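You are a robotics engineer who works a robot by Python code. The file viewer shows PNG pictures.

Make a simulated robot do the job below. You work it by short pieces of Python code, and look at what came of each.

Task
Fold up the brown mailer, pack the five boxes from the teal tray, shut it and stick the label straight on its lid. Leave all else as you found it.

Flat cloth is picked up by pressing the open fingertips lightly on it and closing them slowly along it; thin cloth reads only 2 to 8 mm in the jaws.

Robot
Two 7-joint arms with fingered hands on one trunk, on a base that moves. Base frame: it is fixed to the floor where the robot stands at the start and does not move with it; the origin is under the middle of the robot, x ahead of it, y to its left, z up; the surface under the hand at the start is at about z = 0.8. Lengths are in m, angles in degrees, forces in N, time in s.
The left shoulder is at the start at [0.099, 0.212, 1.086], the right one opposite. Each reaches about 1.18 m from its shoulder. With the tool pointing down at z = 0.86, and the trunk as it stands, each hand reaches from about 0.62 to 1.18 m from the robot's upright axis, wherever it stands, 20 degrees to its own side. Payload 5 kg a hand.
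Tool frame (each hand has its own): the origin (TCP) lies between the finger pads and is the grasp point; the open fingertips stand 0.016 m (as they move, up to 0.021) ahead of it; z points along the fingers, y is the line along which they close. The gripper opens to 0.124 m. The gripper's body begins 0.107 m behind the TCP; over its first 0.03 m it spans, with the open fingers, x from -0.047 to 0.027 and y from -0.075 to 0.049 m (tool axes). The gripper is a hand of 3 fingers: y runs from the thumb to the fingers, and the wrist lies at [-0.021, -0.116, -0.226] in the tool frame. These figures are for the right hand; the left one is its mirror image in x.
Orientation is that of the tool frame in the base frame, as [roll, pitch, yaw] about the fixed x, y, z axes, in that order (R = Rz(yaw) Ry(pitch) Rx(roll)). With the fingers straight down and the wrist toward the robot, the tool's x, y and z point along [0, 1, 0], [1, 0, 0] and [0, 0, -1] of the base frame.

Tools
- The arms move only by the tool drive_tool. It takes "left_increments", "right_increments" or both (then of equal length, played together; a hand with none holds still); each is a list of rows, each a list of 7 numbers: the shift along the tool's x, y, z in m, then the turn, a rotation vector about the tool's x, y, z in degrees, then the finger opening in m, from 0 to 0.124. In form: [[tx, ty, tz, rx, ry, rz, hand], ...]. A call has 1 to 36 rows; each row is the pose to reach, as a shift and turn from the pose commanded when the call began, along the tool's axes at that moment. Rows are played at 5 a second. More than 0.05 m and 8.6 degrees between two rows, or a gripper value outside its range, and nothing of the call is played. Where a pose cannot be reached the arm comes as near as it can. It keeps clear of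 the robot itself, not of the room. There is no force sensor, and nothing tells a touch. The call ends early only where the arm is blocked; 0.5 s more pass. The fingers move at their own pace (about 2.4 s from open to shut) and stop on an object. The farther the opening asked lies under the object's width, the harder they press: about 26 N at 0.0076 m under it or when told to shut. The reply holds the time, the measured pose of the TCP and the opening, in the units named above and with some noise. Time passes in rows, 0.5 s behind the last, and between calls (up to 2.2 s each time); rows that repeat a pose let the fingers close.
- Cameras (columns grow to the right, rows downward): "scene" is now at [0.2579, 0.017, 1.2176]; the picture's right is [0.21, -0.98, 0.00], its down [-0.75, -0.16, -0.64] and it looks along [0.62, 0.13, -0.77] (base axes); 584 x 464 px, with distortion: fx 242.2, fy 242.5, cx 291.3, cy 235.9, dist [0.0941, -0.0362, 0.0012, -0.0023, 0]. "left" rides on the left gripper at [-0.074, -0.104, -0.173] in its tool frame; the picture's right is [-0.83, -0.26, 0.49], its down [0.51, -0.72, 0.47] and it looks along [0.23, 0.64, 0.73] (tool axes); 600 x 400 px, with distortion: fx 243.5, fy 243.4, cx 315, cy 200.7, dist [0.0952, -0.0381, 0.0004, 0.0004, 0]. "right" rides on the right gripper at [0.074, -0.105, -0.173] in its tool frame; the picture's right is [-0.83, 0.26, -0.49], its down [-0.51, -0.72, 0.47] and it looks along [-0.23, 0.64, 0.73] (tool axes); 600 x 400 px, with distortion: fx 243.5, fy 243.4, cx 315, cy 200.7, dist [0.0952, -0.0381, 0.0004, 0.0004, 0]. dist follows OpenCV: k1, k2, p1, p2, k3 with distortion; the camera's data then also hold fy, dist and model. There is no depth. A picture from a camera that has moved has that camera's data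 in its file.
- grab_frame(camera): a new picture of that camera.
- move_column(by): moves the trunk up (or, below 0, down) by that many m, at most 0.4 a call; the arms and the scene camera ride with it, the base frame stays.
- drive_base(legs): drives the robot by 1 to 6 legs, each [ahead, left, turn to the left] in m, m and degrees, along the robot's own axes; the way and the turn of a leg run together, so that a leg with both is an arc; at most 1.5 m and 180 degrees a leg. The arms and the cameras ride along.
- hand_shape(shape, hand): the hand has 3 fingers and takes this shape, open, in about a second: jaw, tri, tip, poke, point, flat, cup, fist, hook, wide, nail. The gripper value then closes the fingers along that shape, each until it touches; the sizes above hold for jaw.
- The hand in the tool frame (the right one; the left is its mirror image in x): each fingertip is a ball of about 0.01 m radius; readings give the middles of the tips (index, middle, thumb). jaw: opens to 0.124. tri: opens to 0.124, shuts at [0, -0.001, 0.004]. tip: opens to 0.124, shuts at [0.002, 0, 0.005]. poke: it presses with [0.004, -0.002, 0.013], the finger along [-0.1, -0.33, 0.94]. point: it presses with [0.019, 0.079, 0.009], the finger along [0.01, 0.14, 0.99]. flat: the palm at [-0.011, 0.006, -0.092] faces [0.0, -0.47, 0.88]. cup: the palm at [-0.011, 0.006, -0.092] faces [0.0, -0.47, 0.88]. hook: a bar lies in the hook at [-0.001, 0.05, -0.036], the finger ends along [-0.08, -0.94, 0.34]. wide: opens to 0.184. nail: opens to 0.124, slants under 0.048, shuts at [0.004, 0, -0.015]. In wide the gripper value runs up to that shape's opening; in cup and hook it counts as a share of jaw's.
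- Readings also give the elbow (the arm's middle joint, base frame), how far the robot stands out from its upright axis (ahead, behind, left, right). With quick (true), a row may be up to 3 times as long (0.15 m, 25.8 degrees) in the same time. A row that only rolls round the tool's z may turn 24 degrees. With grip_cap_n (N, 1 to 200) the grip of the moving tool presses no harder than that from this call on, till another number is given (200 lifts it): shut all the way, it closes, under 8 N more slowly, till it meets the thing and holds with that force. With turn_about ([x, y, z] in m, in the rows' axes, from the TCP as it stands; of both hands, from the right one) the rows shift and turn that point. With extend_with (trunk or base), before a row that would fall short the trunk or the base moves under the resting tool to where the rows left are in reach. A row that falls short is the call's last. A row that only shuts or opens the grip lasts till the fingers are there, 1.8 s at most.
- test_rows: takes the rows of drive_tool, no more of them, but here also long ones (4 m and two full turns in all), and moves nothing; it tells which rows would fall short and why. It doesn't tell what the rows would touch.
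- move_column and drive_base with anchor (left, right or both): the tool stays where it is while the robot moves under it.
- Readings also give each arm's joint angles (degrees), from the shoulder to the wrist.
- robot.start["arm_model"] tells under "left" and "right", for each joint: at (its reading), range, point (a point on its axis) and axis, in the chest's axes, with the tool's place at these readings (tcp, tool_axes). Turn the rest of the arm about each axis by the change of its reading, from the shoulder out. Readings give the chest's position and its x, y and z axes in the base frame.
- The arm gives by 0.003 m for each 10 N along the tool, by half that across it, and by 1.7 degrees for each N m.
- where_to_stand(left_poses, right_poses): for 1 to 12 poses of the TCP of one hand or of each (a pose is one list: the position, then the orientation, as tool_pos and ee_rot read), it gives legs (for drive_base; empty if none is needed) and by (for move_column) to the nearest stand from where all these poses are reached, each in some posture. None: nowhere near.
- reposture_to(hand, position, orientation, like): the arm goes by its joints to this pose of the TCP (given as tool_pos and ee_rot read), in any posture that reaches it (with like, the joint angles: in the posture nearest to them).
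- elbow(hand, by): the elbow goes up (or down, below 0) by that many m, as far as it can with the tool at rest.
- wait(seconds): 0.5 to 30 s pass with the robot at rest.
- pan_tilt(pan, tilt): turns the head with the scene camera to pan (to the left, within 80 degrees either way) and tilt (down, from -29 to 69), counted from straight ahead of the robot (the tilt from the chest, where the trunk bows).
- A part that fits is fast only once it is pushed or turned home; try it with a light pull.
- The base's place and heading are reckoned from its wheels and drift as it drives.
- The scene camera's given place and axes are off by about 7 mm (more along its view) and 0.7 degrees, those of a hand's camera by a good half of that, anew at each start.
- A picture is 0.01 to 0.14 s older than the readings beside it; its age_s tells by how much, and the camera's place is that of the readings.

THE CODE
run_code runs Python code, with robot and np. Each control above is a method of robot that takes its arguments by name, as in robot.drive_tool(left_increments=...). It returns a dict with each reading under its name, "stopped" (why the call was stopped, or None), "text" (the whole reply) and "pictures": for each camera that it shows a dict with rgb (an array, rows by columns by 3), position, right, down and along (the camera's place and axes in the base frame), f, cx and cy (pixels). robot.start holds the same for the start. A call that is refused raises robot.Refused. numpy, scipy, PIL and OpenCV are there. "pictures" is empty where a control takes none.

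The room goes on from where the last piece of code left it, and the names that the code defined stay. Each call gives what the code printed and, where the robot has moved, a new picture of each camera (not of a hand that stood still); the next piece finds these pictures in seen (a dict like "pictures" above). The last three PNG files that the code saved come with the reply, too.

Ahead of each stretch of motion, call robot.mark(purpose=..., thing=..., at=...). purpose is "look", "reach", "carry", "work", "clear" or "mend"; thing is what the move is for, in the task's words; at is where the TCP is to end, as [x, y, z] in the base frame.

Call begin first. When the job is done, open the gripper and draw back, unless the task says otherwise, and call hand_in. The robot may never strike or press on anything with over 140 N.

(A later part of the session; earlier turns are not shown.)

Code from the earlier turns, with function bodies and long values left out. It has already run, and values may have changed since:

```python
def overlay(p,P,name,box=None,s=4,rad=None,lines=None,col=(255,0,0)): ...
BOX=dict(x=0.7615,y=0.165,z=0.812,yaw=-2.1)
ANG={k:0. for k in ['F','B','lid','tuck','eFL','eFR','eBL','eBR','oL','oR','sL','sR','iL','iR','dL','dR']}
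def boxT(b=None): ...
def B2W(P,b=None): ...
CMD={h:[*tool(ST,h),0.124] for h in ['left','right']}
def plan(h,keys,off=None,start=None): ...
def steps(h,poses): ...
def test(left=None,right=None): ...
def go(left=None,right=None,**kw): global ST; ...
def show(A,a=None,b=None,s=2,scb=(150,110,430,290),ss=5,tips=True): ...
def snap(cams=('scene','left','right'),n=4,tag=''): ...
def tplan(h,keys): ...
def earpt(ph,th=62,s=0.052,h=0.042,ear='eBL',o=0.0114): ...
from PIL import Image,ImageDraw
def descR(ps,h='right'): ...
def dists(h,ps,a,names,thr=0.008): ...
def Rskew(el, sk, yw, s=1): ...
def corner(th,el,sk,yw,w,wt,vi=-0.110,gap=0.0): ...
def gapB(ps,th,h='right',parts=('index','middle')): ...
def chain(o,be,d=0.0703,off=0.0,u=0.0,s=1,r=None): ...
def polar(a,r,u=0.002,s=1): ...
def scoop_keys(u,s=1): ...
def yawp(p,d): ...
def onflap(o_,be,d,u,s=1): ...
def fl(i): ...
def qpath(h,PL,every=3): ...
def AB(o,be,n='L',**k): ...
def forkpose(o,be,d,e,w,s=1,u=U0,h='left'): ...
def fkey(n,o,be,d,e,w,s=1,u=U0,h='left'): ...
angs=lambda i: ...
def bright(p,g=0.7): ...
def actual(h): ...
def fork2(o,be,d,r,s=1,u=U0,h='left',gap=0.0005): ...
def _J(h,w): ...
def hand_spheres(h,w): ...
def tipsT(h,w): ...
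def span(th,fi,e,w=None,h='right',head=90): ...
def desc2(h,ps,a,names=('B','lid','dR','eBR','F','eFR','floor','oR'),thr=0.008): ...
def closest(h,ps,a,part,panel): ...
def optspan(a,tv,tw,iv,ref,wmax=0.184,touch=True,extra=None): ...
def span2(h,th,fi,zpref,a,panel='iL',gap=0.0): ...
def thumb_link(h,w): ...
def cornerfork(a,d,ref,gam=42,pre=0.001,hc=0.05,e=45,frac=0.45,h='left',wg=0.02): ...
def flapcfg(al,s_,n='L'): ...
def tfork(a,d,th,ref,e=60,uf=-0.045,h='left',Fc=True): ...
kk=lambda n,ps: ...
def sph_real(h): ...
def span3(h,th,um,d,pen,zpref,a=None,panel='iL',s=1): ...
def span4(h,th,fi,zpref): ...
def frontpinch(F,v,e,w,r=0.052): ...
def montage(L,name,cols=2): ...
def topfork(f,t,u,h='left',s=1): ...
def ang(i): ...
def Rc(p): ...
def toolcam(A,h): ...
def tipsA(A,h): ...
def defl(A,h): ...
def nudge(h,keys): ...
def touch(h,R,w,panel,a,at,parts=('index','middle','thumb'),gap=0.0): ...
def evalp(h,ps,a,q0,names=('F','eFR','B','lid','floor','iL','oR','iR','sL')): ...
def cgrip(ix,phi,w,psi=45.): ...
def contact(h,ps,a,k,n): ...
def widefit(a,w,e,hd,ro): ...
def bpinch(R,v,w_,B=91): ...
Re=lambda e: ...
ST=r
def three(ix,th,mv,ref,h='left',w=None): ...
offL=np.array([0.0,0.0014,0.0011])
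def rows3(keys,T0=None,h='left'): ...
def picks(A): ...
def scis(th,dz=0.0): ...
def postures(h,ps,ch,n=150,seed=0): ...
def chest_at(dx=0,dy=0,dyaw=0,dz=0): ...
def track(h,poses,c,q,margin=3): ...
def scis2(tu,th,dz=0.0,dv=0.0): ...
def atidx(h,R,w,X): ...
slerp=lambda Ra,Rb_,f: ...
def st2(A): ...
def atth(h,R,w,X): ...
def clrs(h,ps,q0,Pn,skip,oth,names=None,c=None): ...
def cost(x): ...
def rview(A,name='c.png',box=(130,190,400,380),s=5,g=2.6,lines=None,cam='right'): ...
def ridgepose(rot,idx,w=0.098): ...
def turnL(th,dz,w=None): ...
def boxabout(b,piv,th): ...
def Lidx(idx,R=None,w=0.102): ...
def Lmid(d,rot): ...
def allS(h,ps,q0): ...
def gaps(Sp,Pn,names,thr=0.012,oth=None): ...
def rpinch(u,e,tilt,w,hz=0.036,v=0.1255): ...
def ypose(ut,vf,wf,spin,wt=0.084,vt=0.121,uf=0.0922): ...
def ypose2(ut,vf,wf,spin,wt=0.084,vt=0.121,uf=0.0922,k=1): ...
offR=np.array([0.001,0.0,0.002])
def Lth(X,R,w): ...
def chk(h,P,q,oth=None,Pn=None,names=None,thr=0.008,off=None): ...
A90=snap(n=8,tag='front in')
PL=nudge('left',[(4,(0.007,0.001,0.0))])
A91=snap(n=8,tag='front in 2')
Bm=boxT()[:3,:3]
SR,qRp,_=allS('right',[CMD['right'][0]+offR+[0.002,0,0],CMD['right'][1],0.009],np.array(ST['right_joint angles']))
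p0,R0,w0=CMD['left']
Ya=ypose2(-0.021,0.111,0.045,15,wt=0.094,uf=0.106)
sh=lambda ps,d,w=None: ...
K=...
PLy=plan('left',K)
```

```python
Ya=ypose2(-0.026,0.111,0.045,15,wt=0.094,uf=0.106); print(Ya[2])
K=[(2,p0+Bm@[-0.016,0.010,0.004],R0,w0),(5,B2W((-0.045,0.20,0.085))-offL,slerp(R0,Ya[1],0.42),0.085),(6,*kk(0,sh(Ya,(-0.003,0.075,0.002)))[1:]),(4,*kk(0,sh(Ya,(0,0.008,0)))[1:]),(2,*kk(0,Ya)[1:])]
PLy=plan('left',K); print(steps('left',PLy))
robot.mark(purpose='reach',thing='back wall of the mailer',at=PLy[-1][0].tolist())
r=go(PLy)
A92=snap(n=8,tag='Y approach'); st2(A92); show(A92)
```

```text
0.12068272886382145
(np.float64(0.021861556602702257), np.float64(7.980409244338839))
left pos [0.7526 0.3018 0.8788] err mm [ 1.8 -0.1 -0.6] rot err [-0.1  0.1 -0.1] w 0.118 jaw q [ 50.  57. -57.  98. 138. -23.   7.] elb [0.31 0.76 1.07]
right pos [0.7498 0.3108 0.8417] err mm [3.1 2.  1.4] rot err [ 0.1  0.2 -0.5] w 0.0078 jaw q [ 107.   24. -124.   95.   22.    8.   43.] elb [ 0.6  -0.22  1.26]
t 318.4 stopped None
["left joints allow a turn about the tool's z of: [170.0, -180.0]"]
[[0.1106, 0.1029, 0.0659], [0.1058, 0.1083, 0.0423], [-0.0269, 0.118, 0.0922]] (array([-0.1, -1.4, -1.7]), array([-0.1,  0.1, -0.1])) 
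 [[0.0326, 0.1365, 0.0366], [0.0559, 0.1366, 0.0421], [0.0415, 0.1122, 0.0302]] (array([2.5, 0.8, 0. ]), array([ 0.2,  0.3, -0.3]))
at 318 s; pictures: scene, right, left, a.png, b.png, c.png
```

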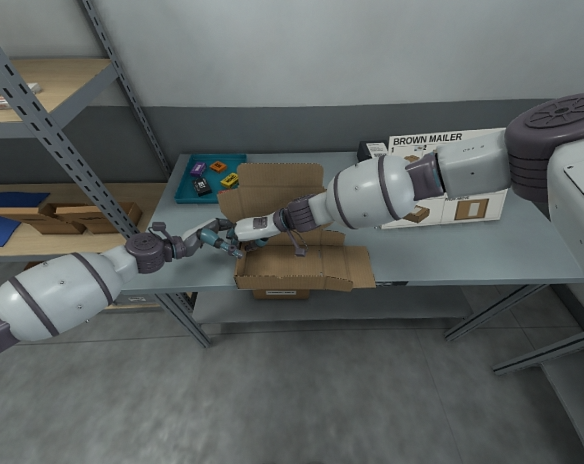

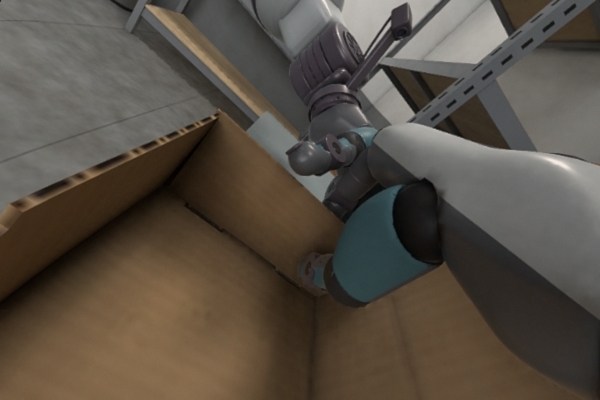

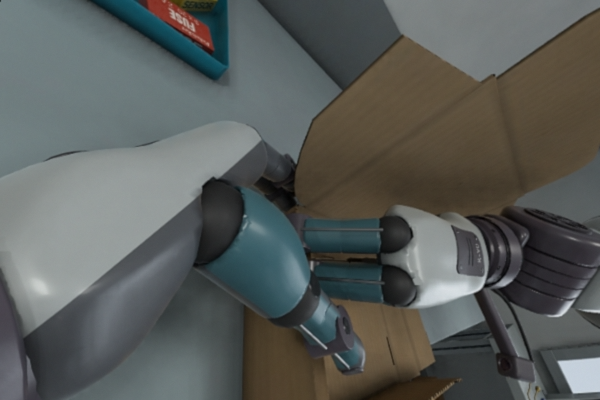

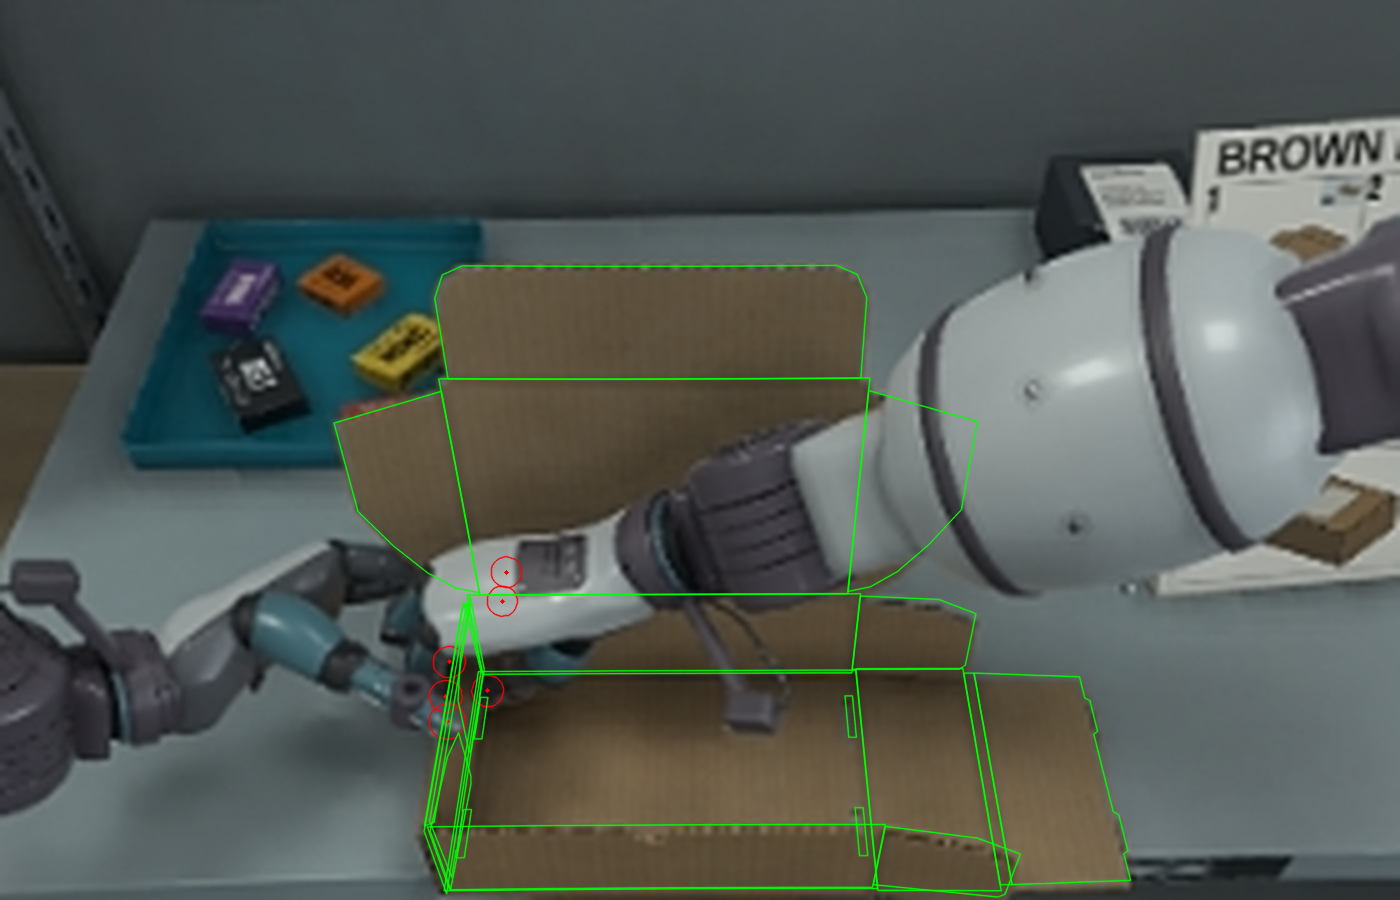

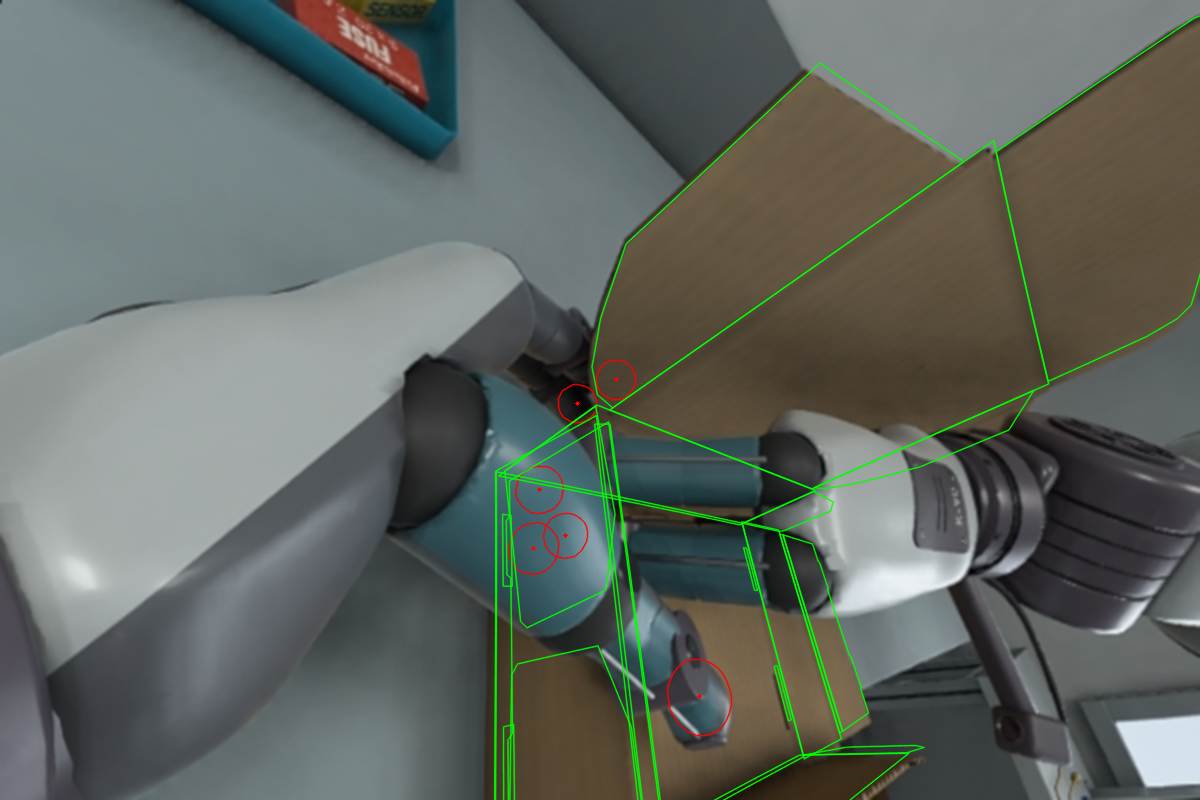

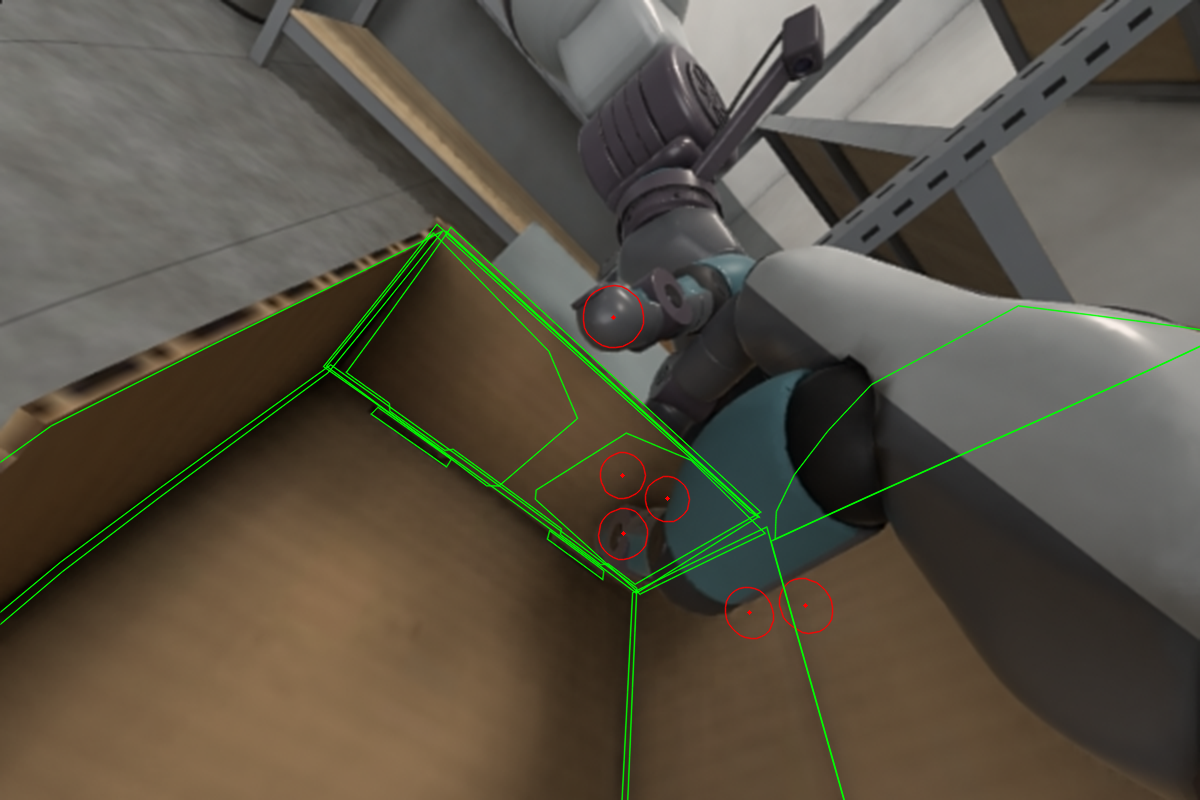

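```python
offL=np.array([0,-0.001,-0.001])
Y1=ypose2(-0.034,0.1225,0.0,15) if False else None
Y1=ypose2(-0.034,0.112,0.048,15,wt=0.092,vt=0.1225,uf=0.098); Y2=ypose2(-0.050,0.112,0.048,15,wt=0.090,vt=0.1225,uf=0.082)
print(Y1[2],Y2[2],CMD['left'][2]); w=CMD['left'][2]
PL=plan('left',[(2,Y1[0]-offL,Y1[1],w),(6,Y2[0]-offL,Y2[1],w)])
robot.mark(purpose='work',thing='back wall of the mailer',at=PL[-1][0].tolist())
r=go(PL)
A93=snap(n=8,tag='back pulled'); st2(A93); show(A93,{'B':90}); rview(A93,box=(130,90,400,330),s=5)
```

```text
0.11904002488912442 0.11841364225606854 0.12068272886382145
left pos [0.7301 0.3062 0.8818] err mm [3.7 0.5 0.7] rot err [-0.2  0.   0. ] w 0.1155 jaw q [ 44.  58. -52. 101. 139. -22.   2.] elb [0.29 0.77 1.07]
right pos [0.7468 0.3106 0.8435] err mm [0.1 1.8 3.2] rot err [ 0.3  0.4 -0.2] w 0.0079 jaw q [ 107.   24. -124.   95.   22.    8.   43.] elb [ 0.6  -0.22  1.26]
t 320.4 stopped None
["left joints allow a turn about the tool's z of: [170.0, -180.0]"]
[[0.0855, 0.1085, 0.0744], [0.0864, 0.114, 0.05], [-0.049, 0.1239, 0.0936]] (array([2.9, 0.8, 1.4]), array([-0.2,  0.1,  0.3])) 
 [[0.0292, 0.1366, 0.0374], [0.053, 0.1376, 0.0429], [0.0383, 0.1135, 0.0307]] (array([-0.9,  0.9,  0.9]), array([ 0.1,  0.4, -0.2]))
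at 321 s; pictures: scene, left, a.png, b.png, c.png
```

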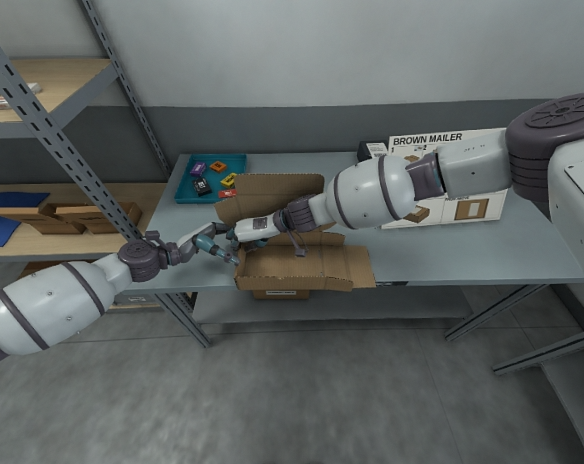

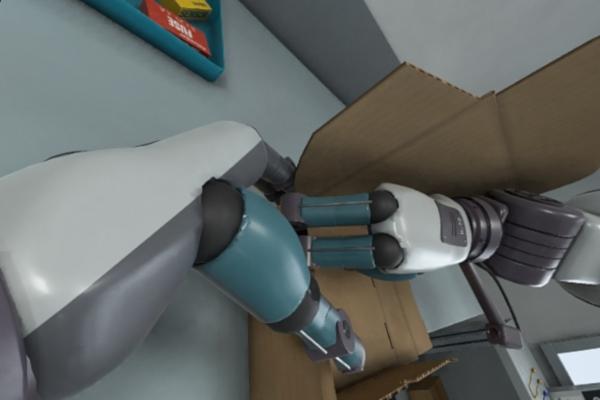

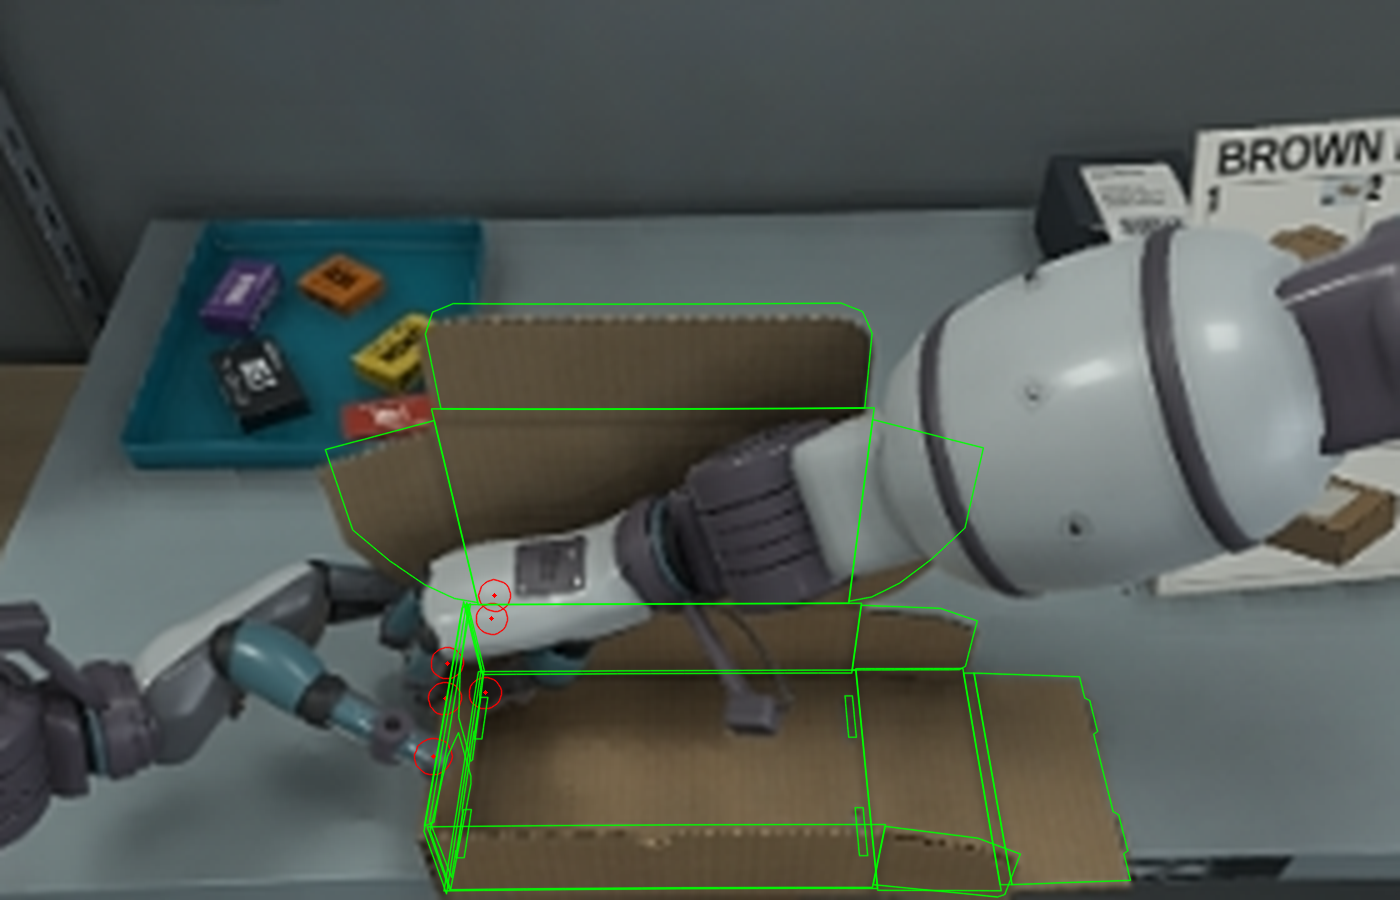

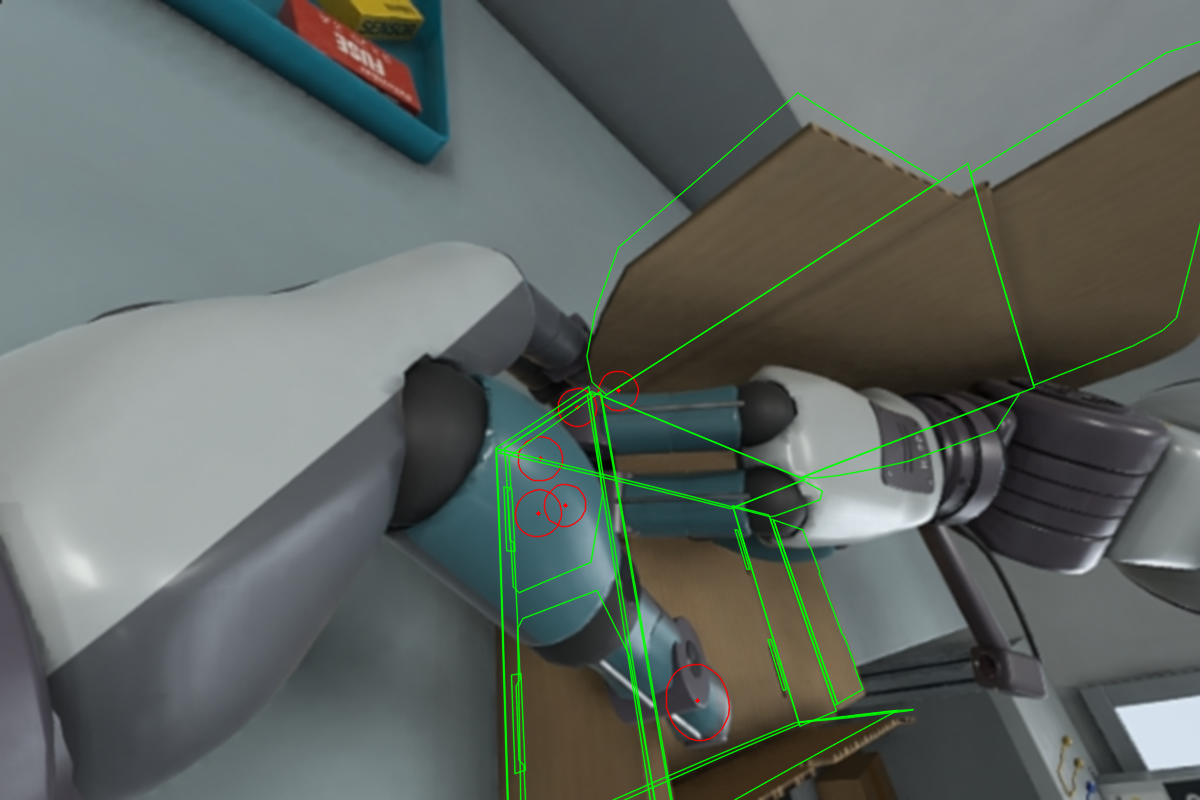

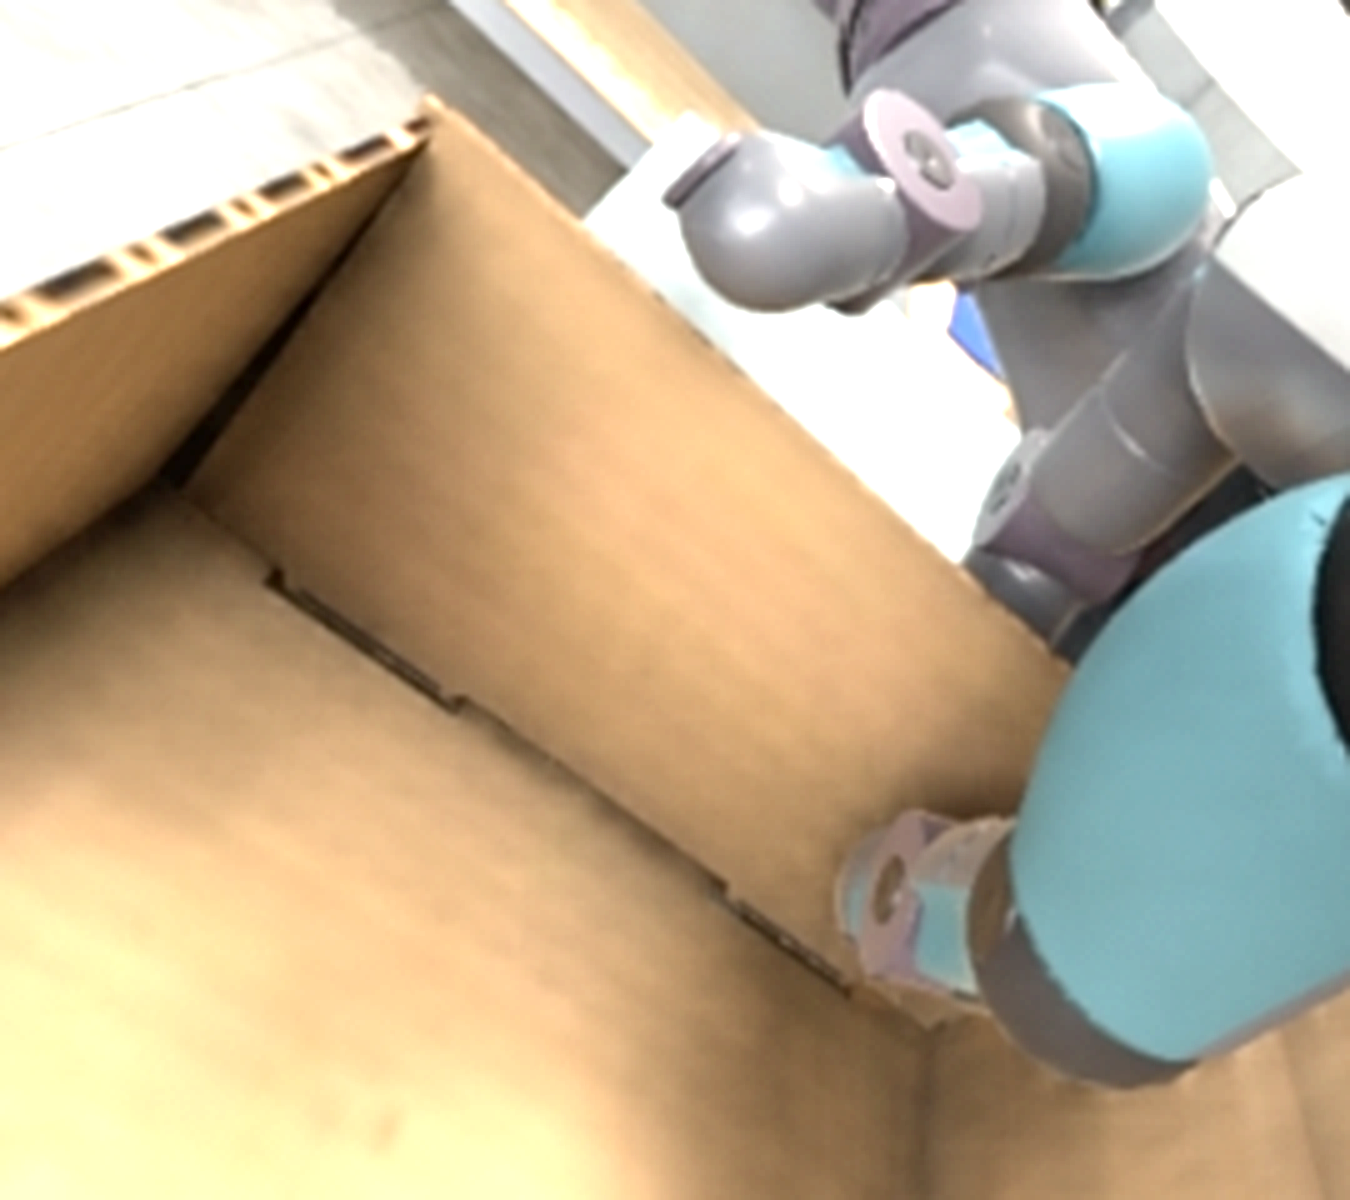

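```python
w=CMD['left'][2]; offL=np.array([0,0.0005,0.001])
Y3=ypose2(-0.049,0.112,0.047,19,wt=0.084,vt=0.1215,uf=0.083); Y4=ypose2(-0.049,0.112,0.043,21,wt=0.071,vt=0.1215,uf=0.083)
PL=plan('left',[(3,Y3[0]-offL,Y3[1],w),(5,Y4[0]-offL,Y4[1],w)]); PR=nudge('right',[(3,(0,0,0)),(5,(0,0,-0.003))])
robot.mark(purpose='work',thing='top of the left inner wall',at=PL[-1][0].tolist())
r=go(PL,PR)
A94=snap(n=12,tag='thumb press'); st2(A94); show(A94,{'B':90}); rview(A94,box=(130,90,400,330),s=5)
```

```text
left pos [0.7318 0.3056 0.8737] err mm [5.3 2.8 6.3] rot err [-0.6  0.9  0.5] w 0.1147 jaw q [ 46.  59. -54. 102. 133. -20.   1.] elb [0.29 0.77 1.07]
right pos [0.7468 0.3107 0.8418] err mm [0.1 1.9 4.5] rot err [ 0.2  0.2 -0.3] w 0.0072 jaw q [ 106.   24. -124.   95.   22.    8.   43.] elb [ 0.6  -0.22  1.26]
t 322.8 stopped None
["left joints allow a turn about the tool's z of: [170.0, -190.0]", "right joints allow a turn about the tool's z of: [180.0, -260.0]"]
[[0.0836, 0.1065, 0.0699], [0.0904, 0.1152, 0.047], [-0.0479, 0.1231, 0.0834]] (array([4.3, 3.6, 6.3]), array([-0.4,  0.9,  0.4])) 
 [[0.0284, 0.1358, 0.0364], [0.0524, 0.136, 0.0429], [0.0376, 0.1119, 0.03]] (array([-1.4,  0.6,  4.3]), array([ 0.2,  0.2, -0.3]))
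at 323 s; pictures: scene, left, a.png, b.png, c.png
```

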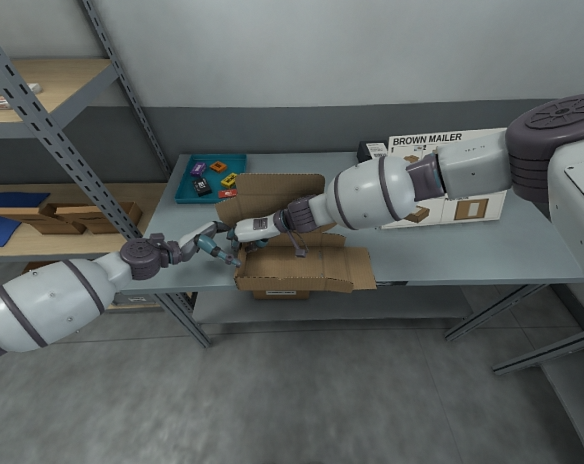

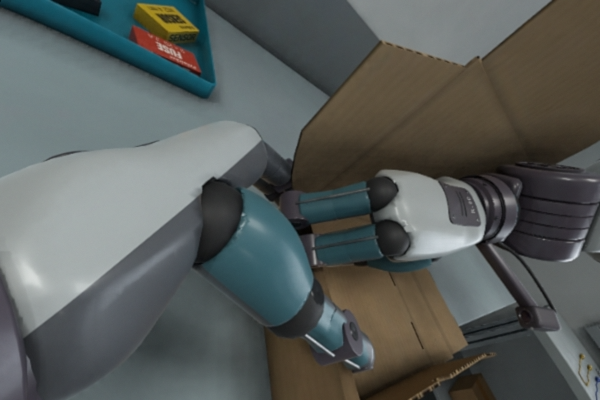

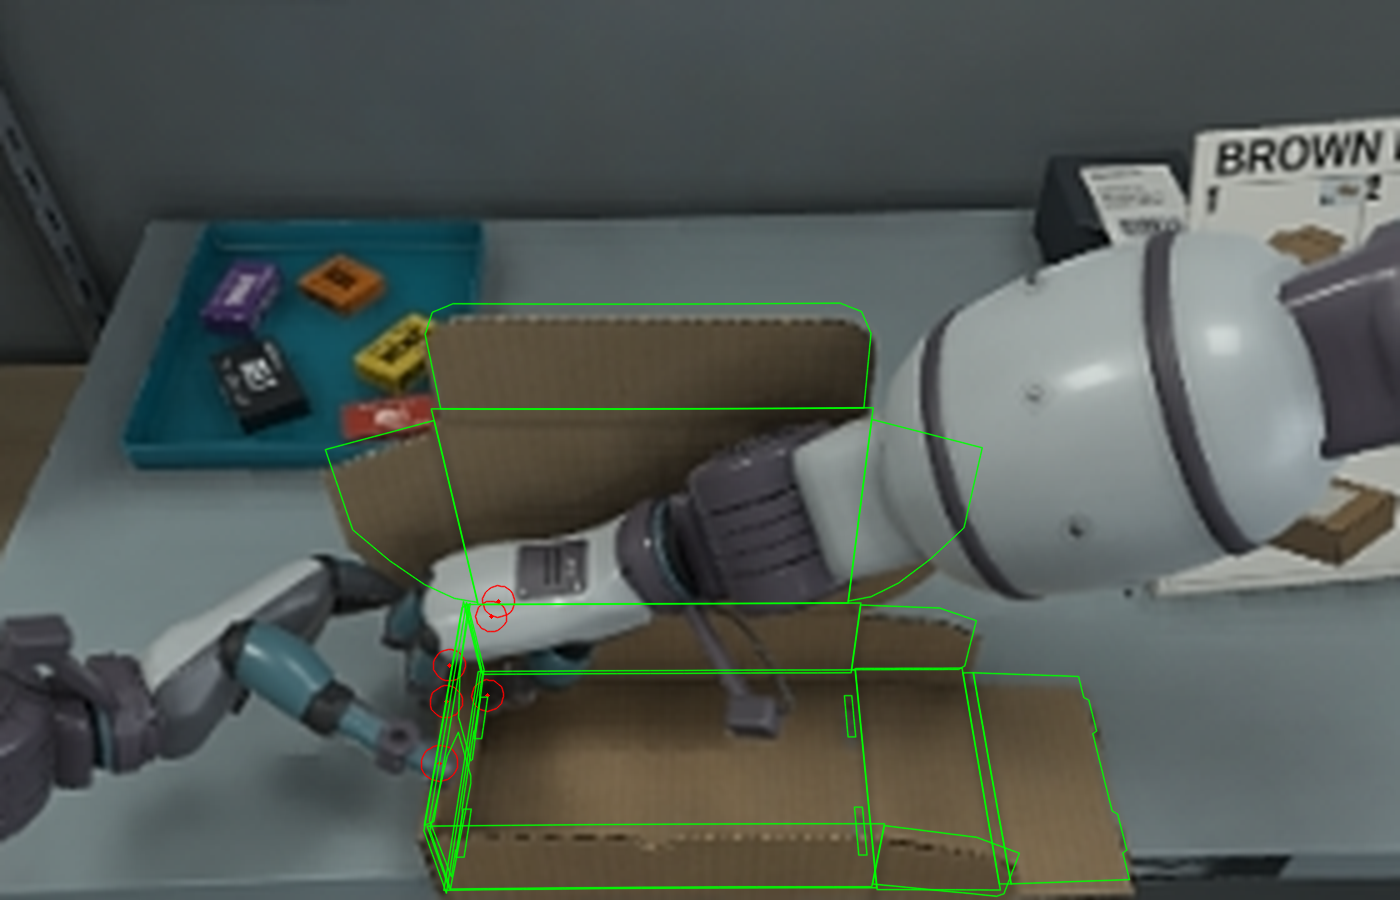

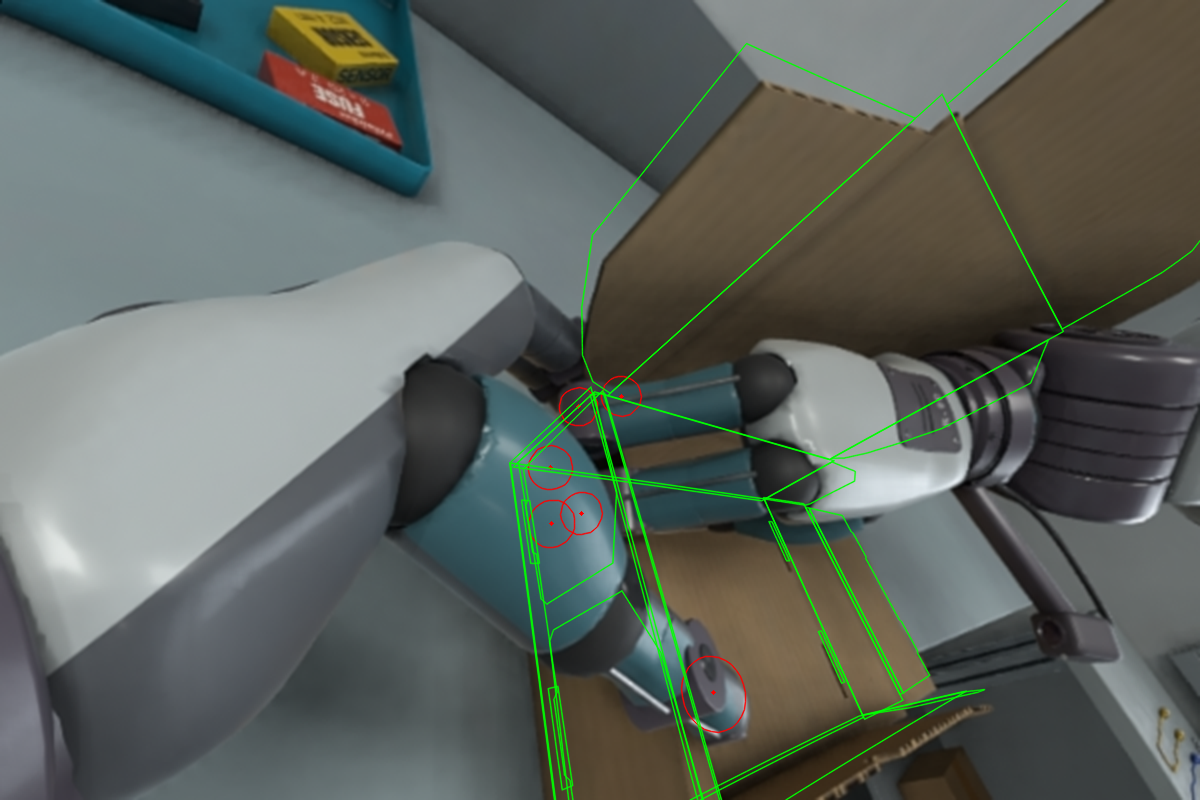

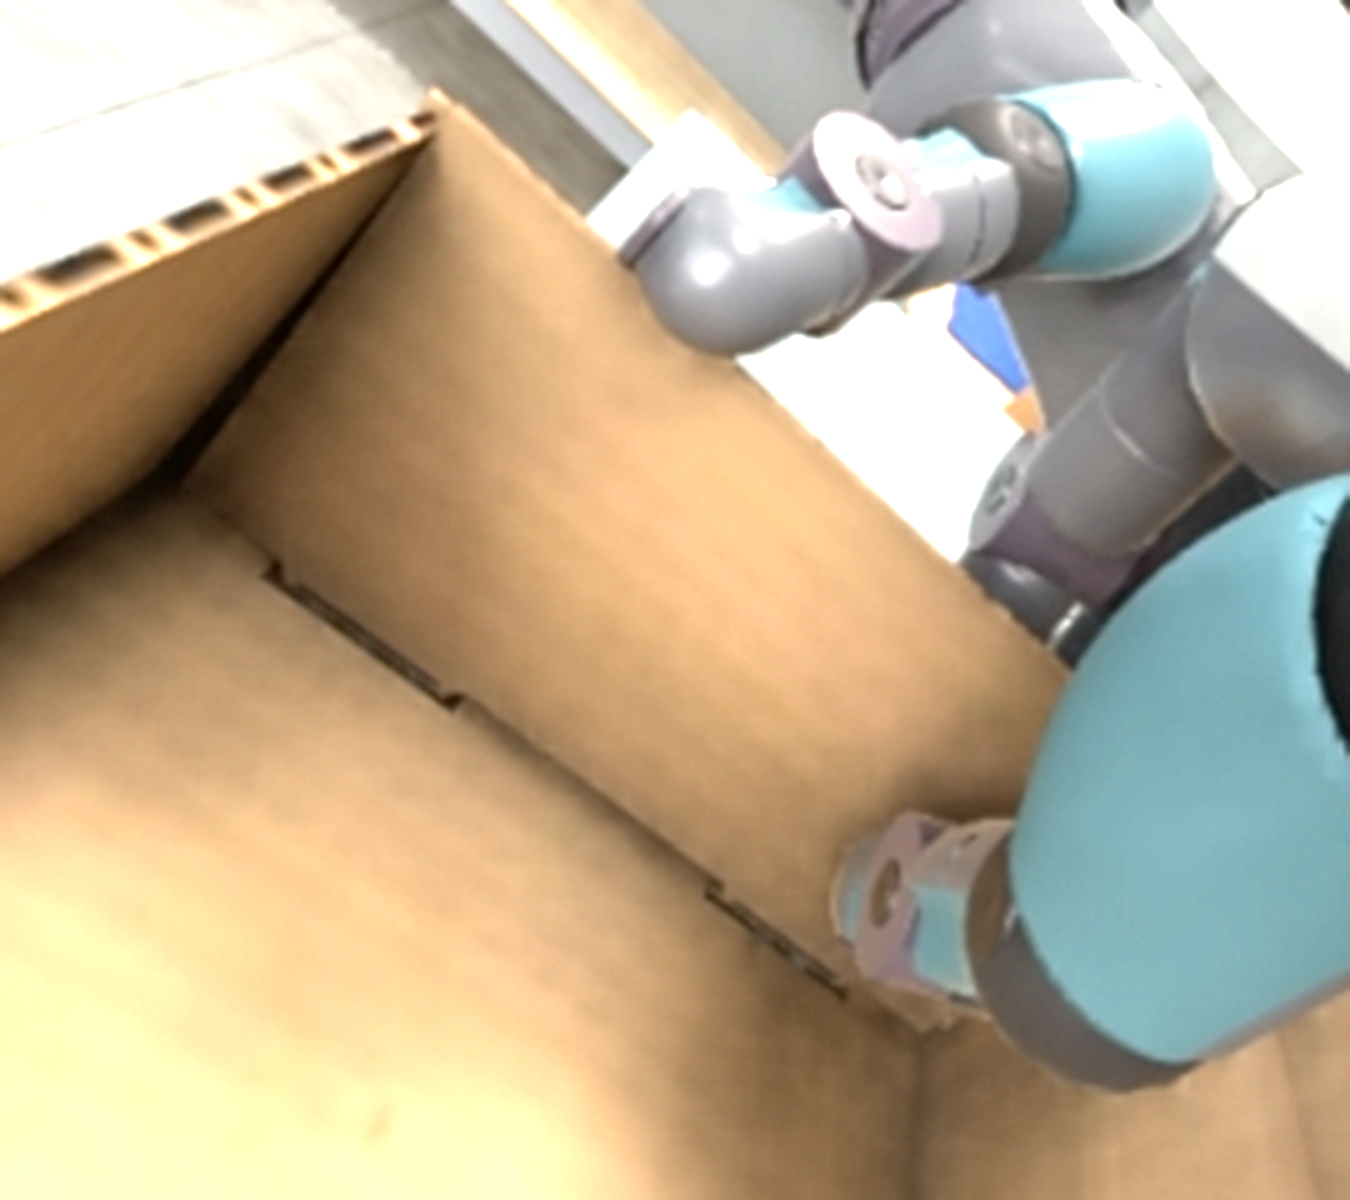

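```python
def tabs(As,name='b.png',box=(175,195,310,295),s=6,g=3.2):
    ims=[np.clip(overlay(A['right'],None,None,box,s).astype(float)*g,0,255).astype(np.uint8) for A in As]
    Image.fromarray(np.concatenate(ims,1)).save(name)
tabs([A93,A94]); tabs([A93,A94],'a.png',box=(190,95,260,150),s=11,g=2.4)
print(A93['st']['left_fingertips'],A94['st']['left_fingertips'],A93['st']['right_fingertips'],A94['st']['right_fingertips'])
```

```text
[[-0.0085, 0.0652, 0.005], [0.016, 0.0703, 0.0049], [-0.0007, -0.0713, 0.0024]] [[-0.008, 0.0619, 0.0064], [0.016, 0.0703, 0.0049], [-0.0058, -0.0712, 0.0018]] [[0.0083, 0.012, 0.0042], [-0.0161, 0.0132, 0.0041], [0.0006, -0.0126, 0.0033]] [[0.0089, 0.011, 0.0052], [-0.016, 0.0119, 0.004], [0.001, -0.0142, 0.0038]]
at 323 s; pictures: b.png, a.png
```

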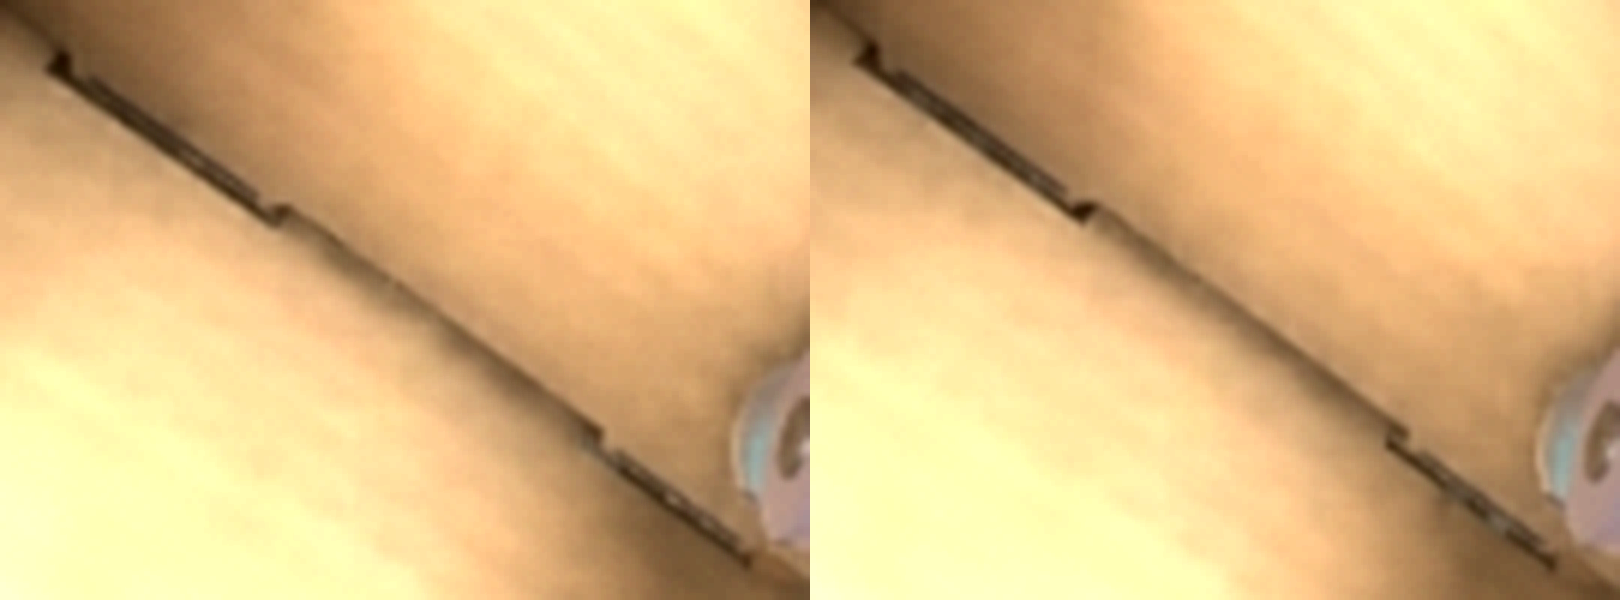

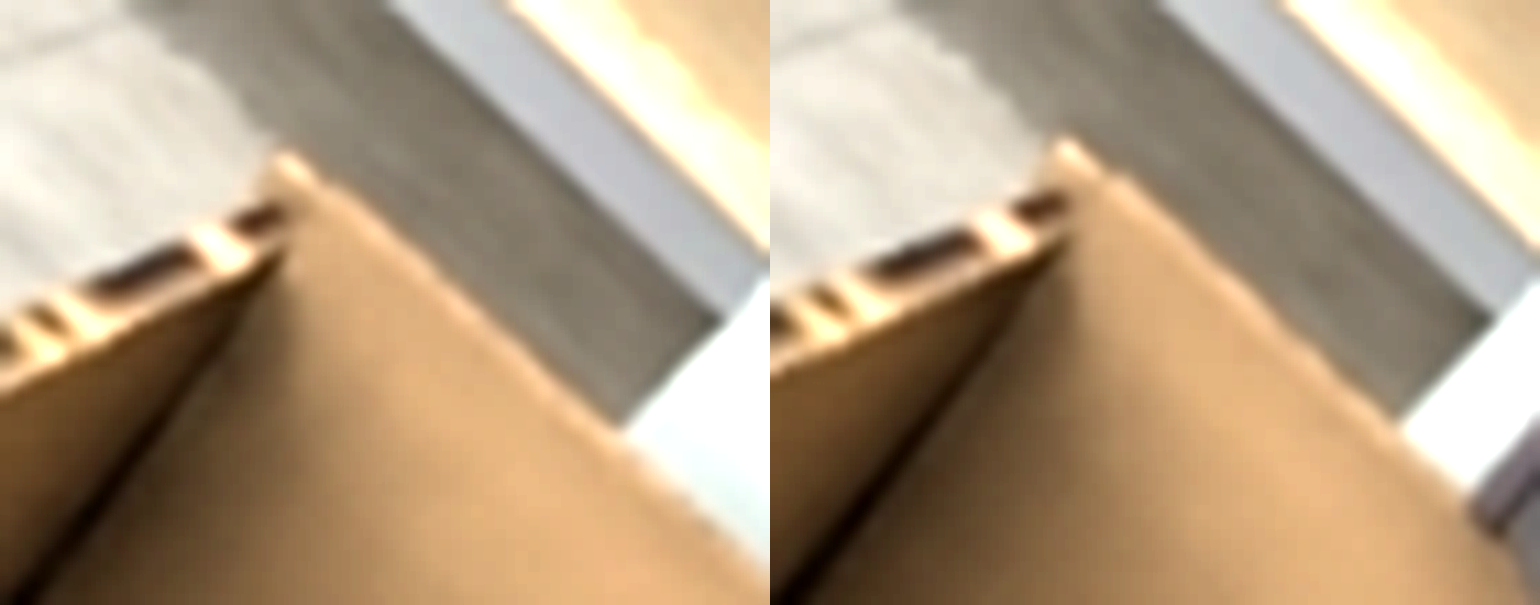

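```python
Y5=ypose2(-0.048,0.112,0.043,23,wt=0.060,vt=0.1205,uf=0.084)
PL=plan('left',[(5,Y5[0]-offL,Y5[1],w)])
robot.mark(purpose='work',thing='top of the left inner wall',at=PL[-1][0].tolist())
r=go(PL)
A95=snap(n=12,tag='thumb press 2'); st2(A95); rview(A95,box=(130,90,400,330),s=5); tabs([A94,A95]); tabs([A94,A95],'a.png',box=(190,95,260,150),s=11,g=2.4); print(ST['left_fingertips'])
```

```text
left pos [0.7306 0.3065 0.872 ] err mm [ 3.8  4.5 10. ] rot err [-0.1  2.9  0.6] w 0.1128 jaw q [ 46.  60. -55. 103. 131. -18.  -0.] elb [0.29 0.77 1.07]
right pos [0.7466 0.311  0.8418] err mm [-0.1  2.2  4.5] rot err [ 0.2  0.1 -0.4] w 0.0069 jaw q [ 106.   24. -123.   95.   22.    8.   43.] elb [ 0.6  -0.22  1.26]
t 324.5 stopped None
["left joints allow a turn about the tool's z of: [170.0, -10.0]"]
[[0.0804, 0.1058, 0.0699], [0.0896, 0.1144, 0.0477], [-0.0504, 0.1193, 0.0826]] (array([2.2, 2.8, 9.3]), array([-0.4,  3. ,  0.5])) 
 [[0.0294, 0.1359, 0.0362], [0.0524, 0.1361, 0.0424], [0.0385, 0.11, 0.0302]] (array([-0.4,  0.6,  4.1]), array([ 0.1,  0.1, -0.6]))
[[-0.0076, 0.0605, 0.0056], [0.016, 0.0703, 0.0049], [-0.011, -0.0715, 0.0017]]
at 327 s; pictures: scene, left, c.png, b.png, a.png
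```

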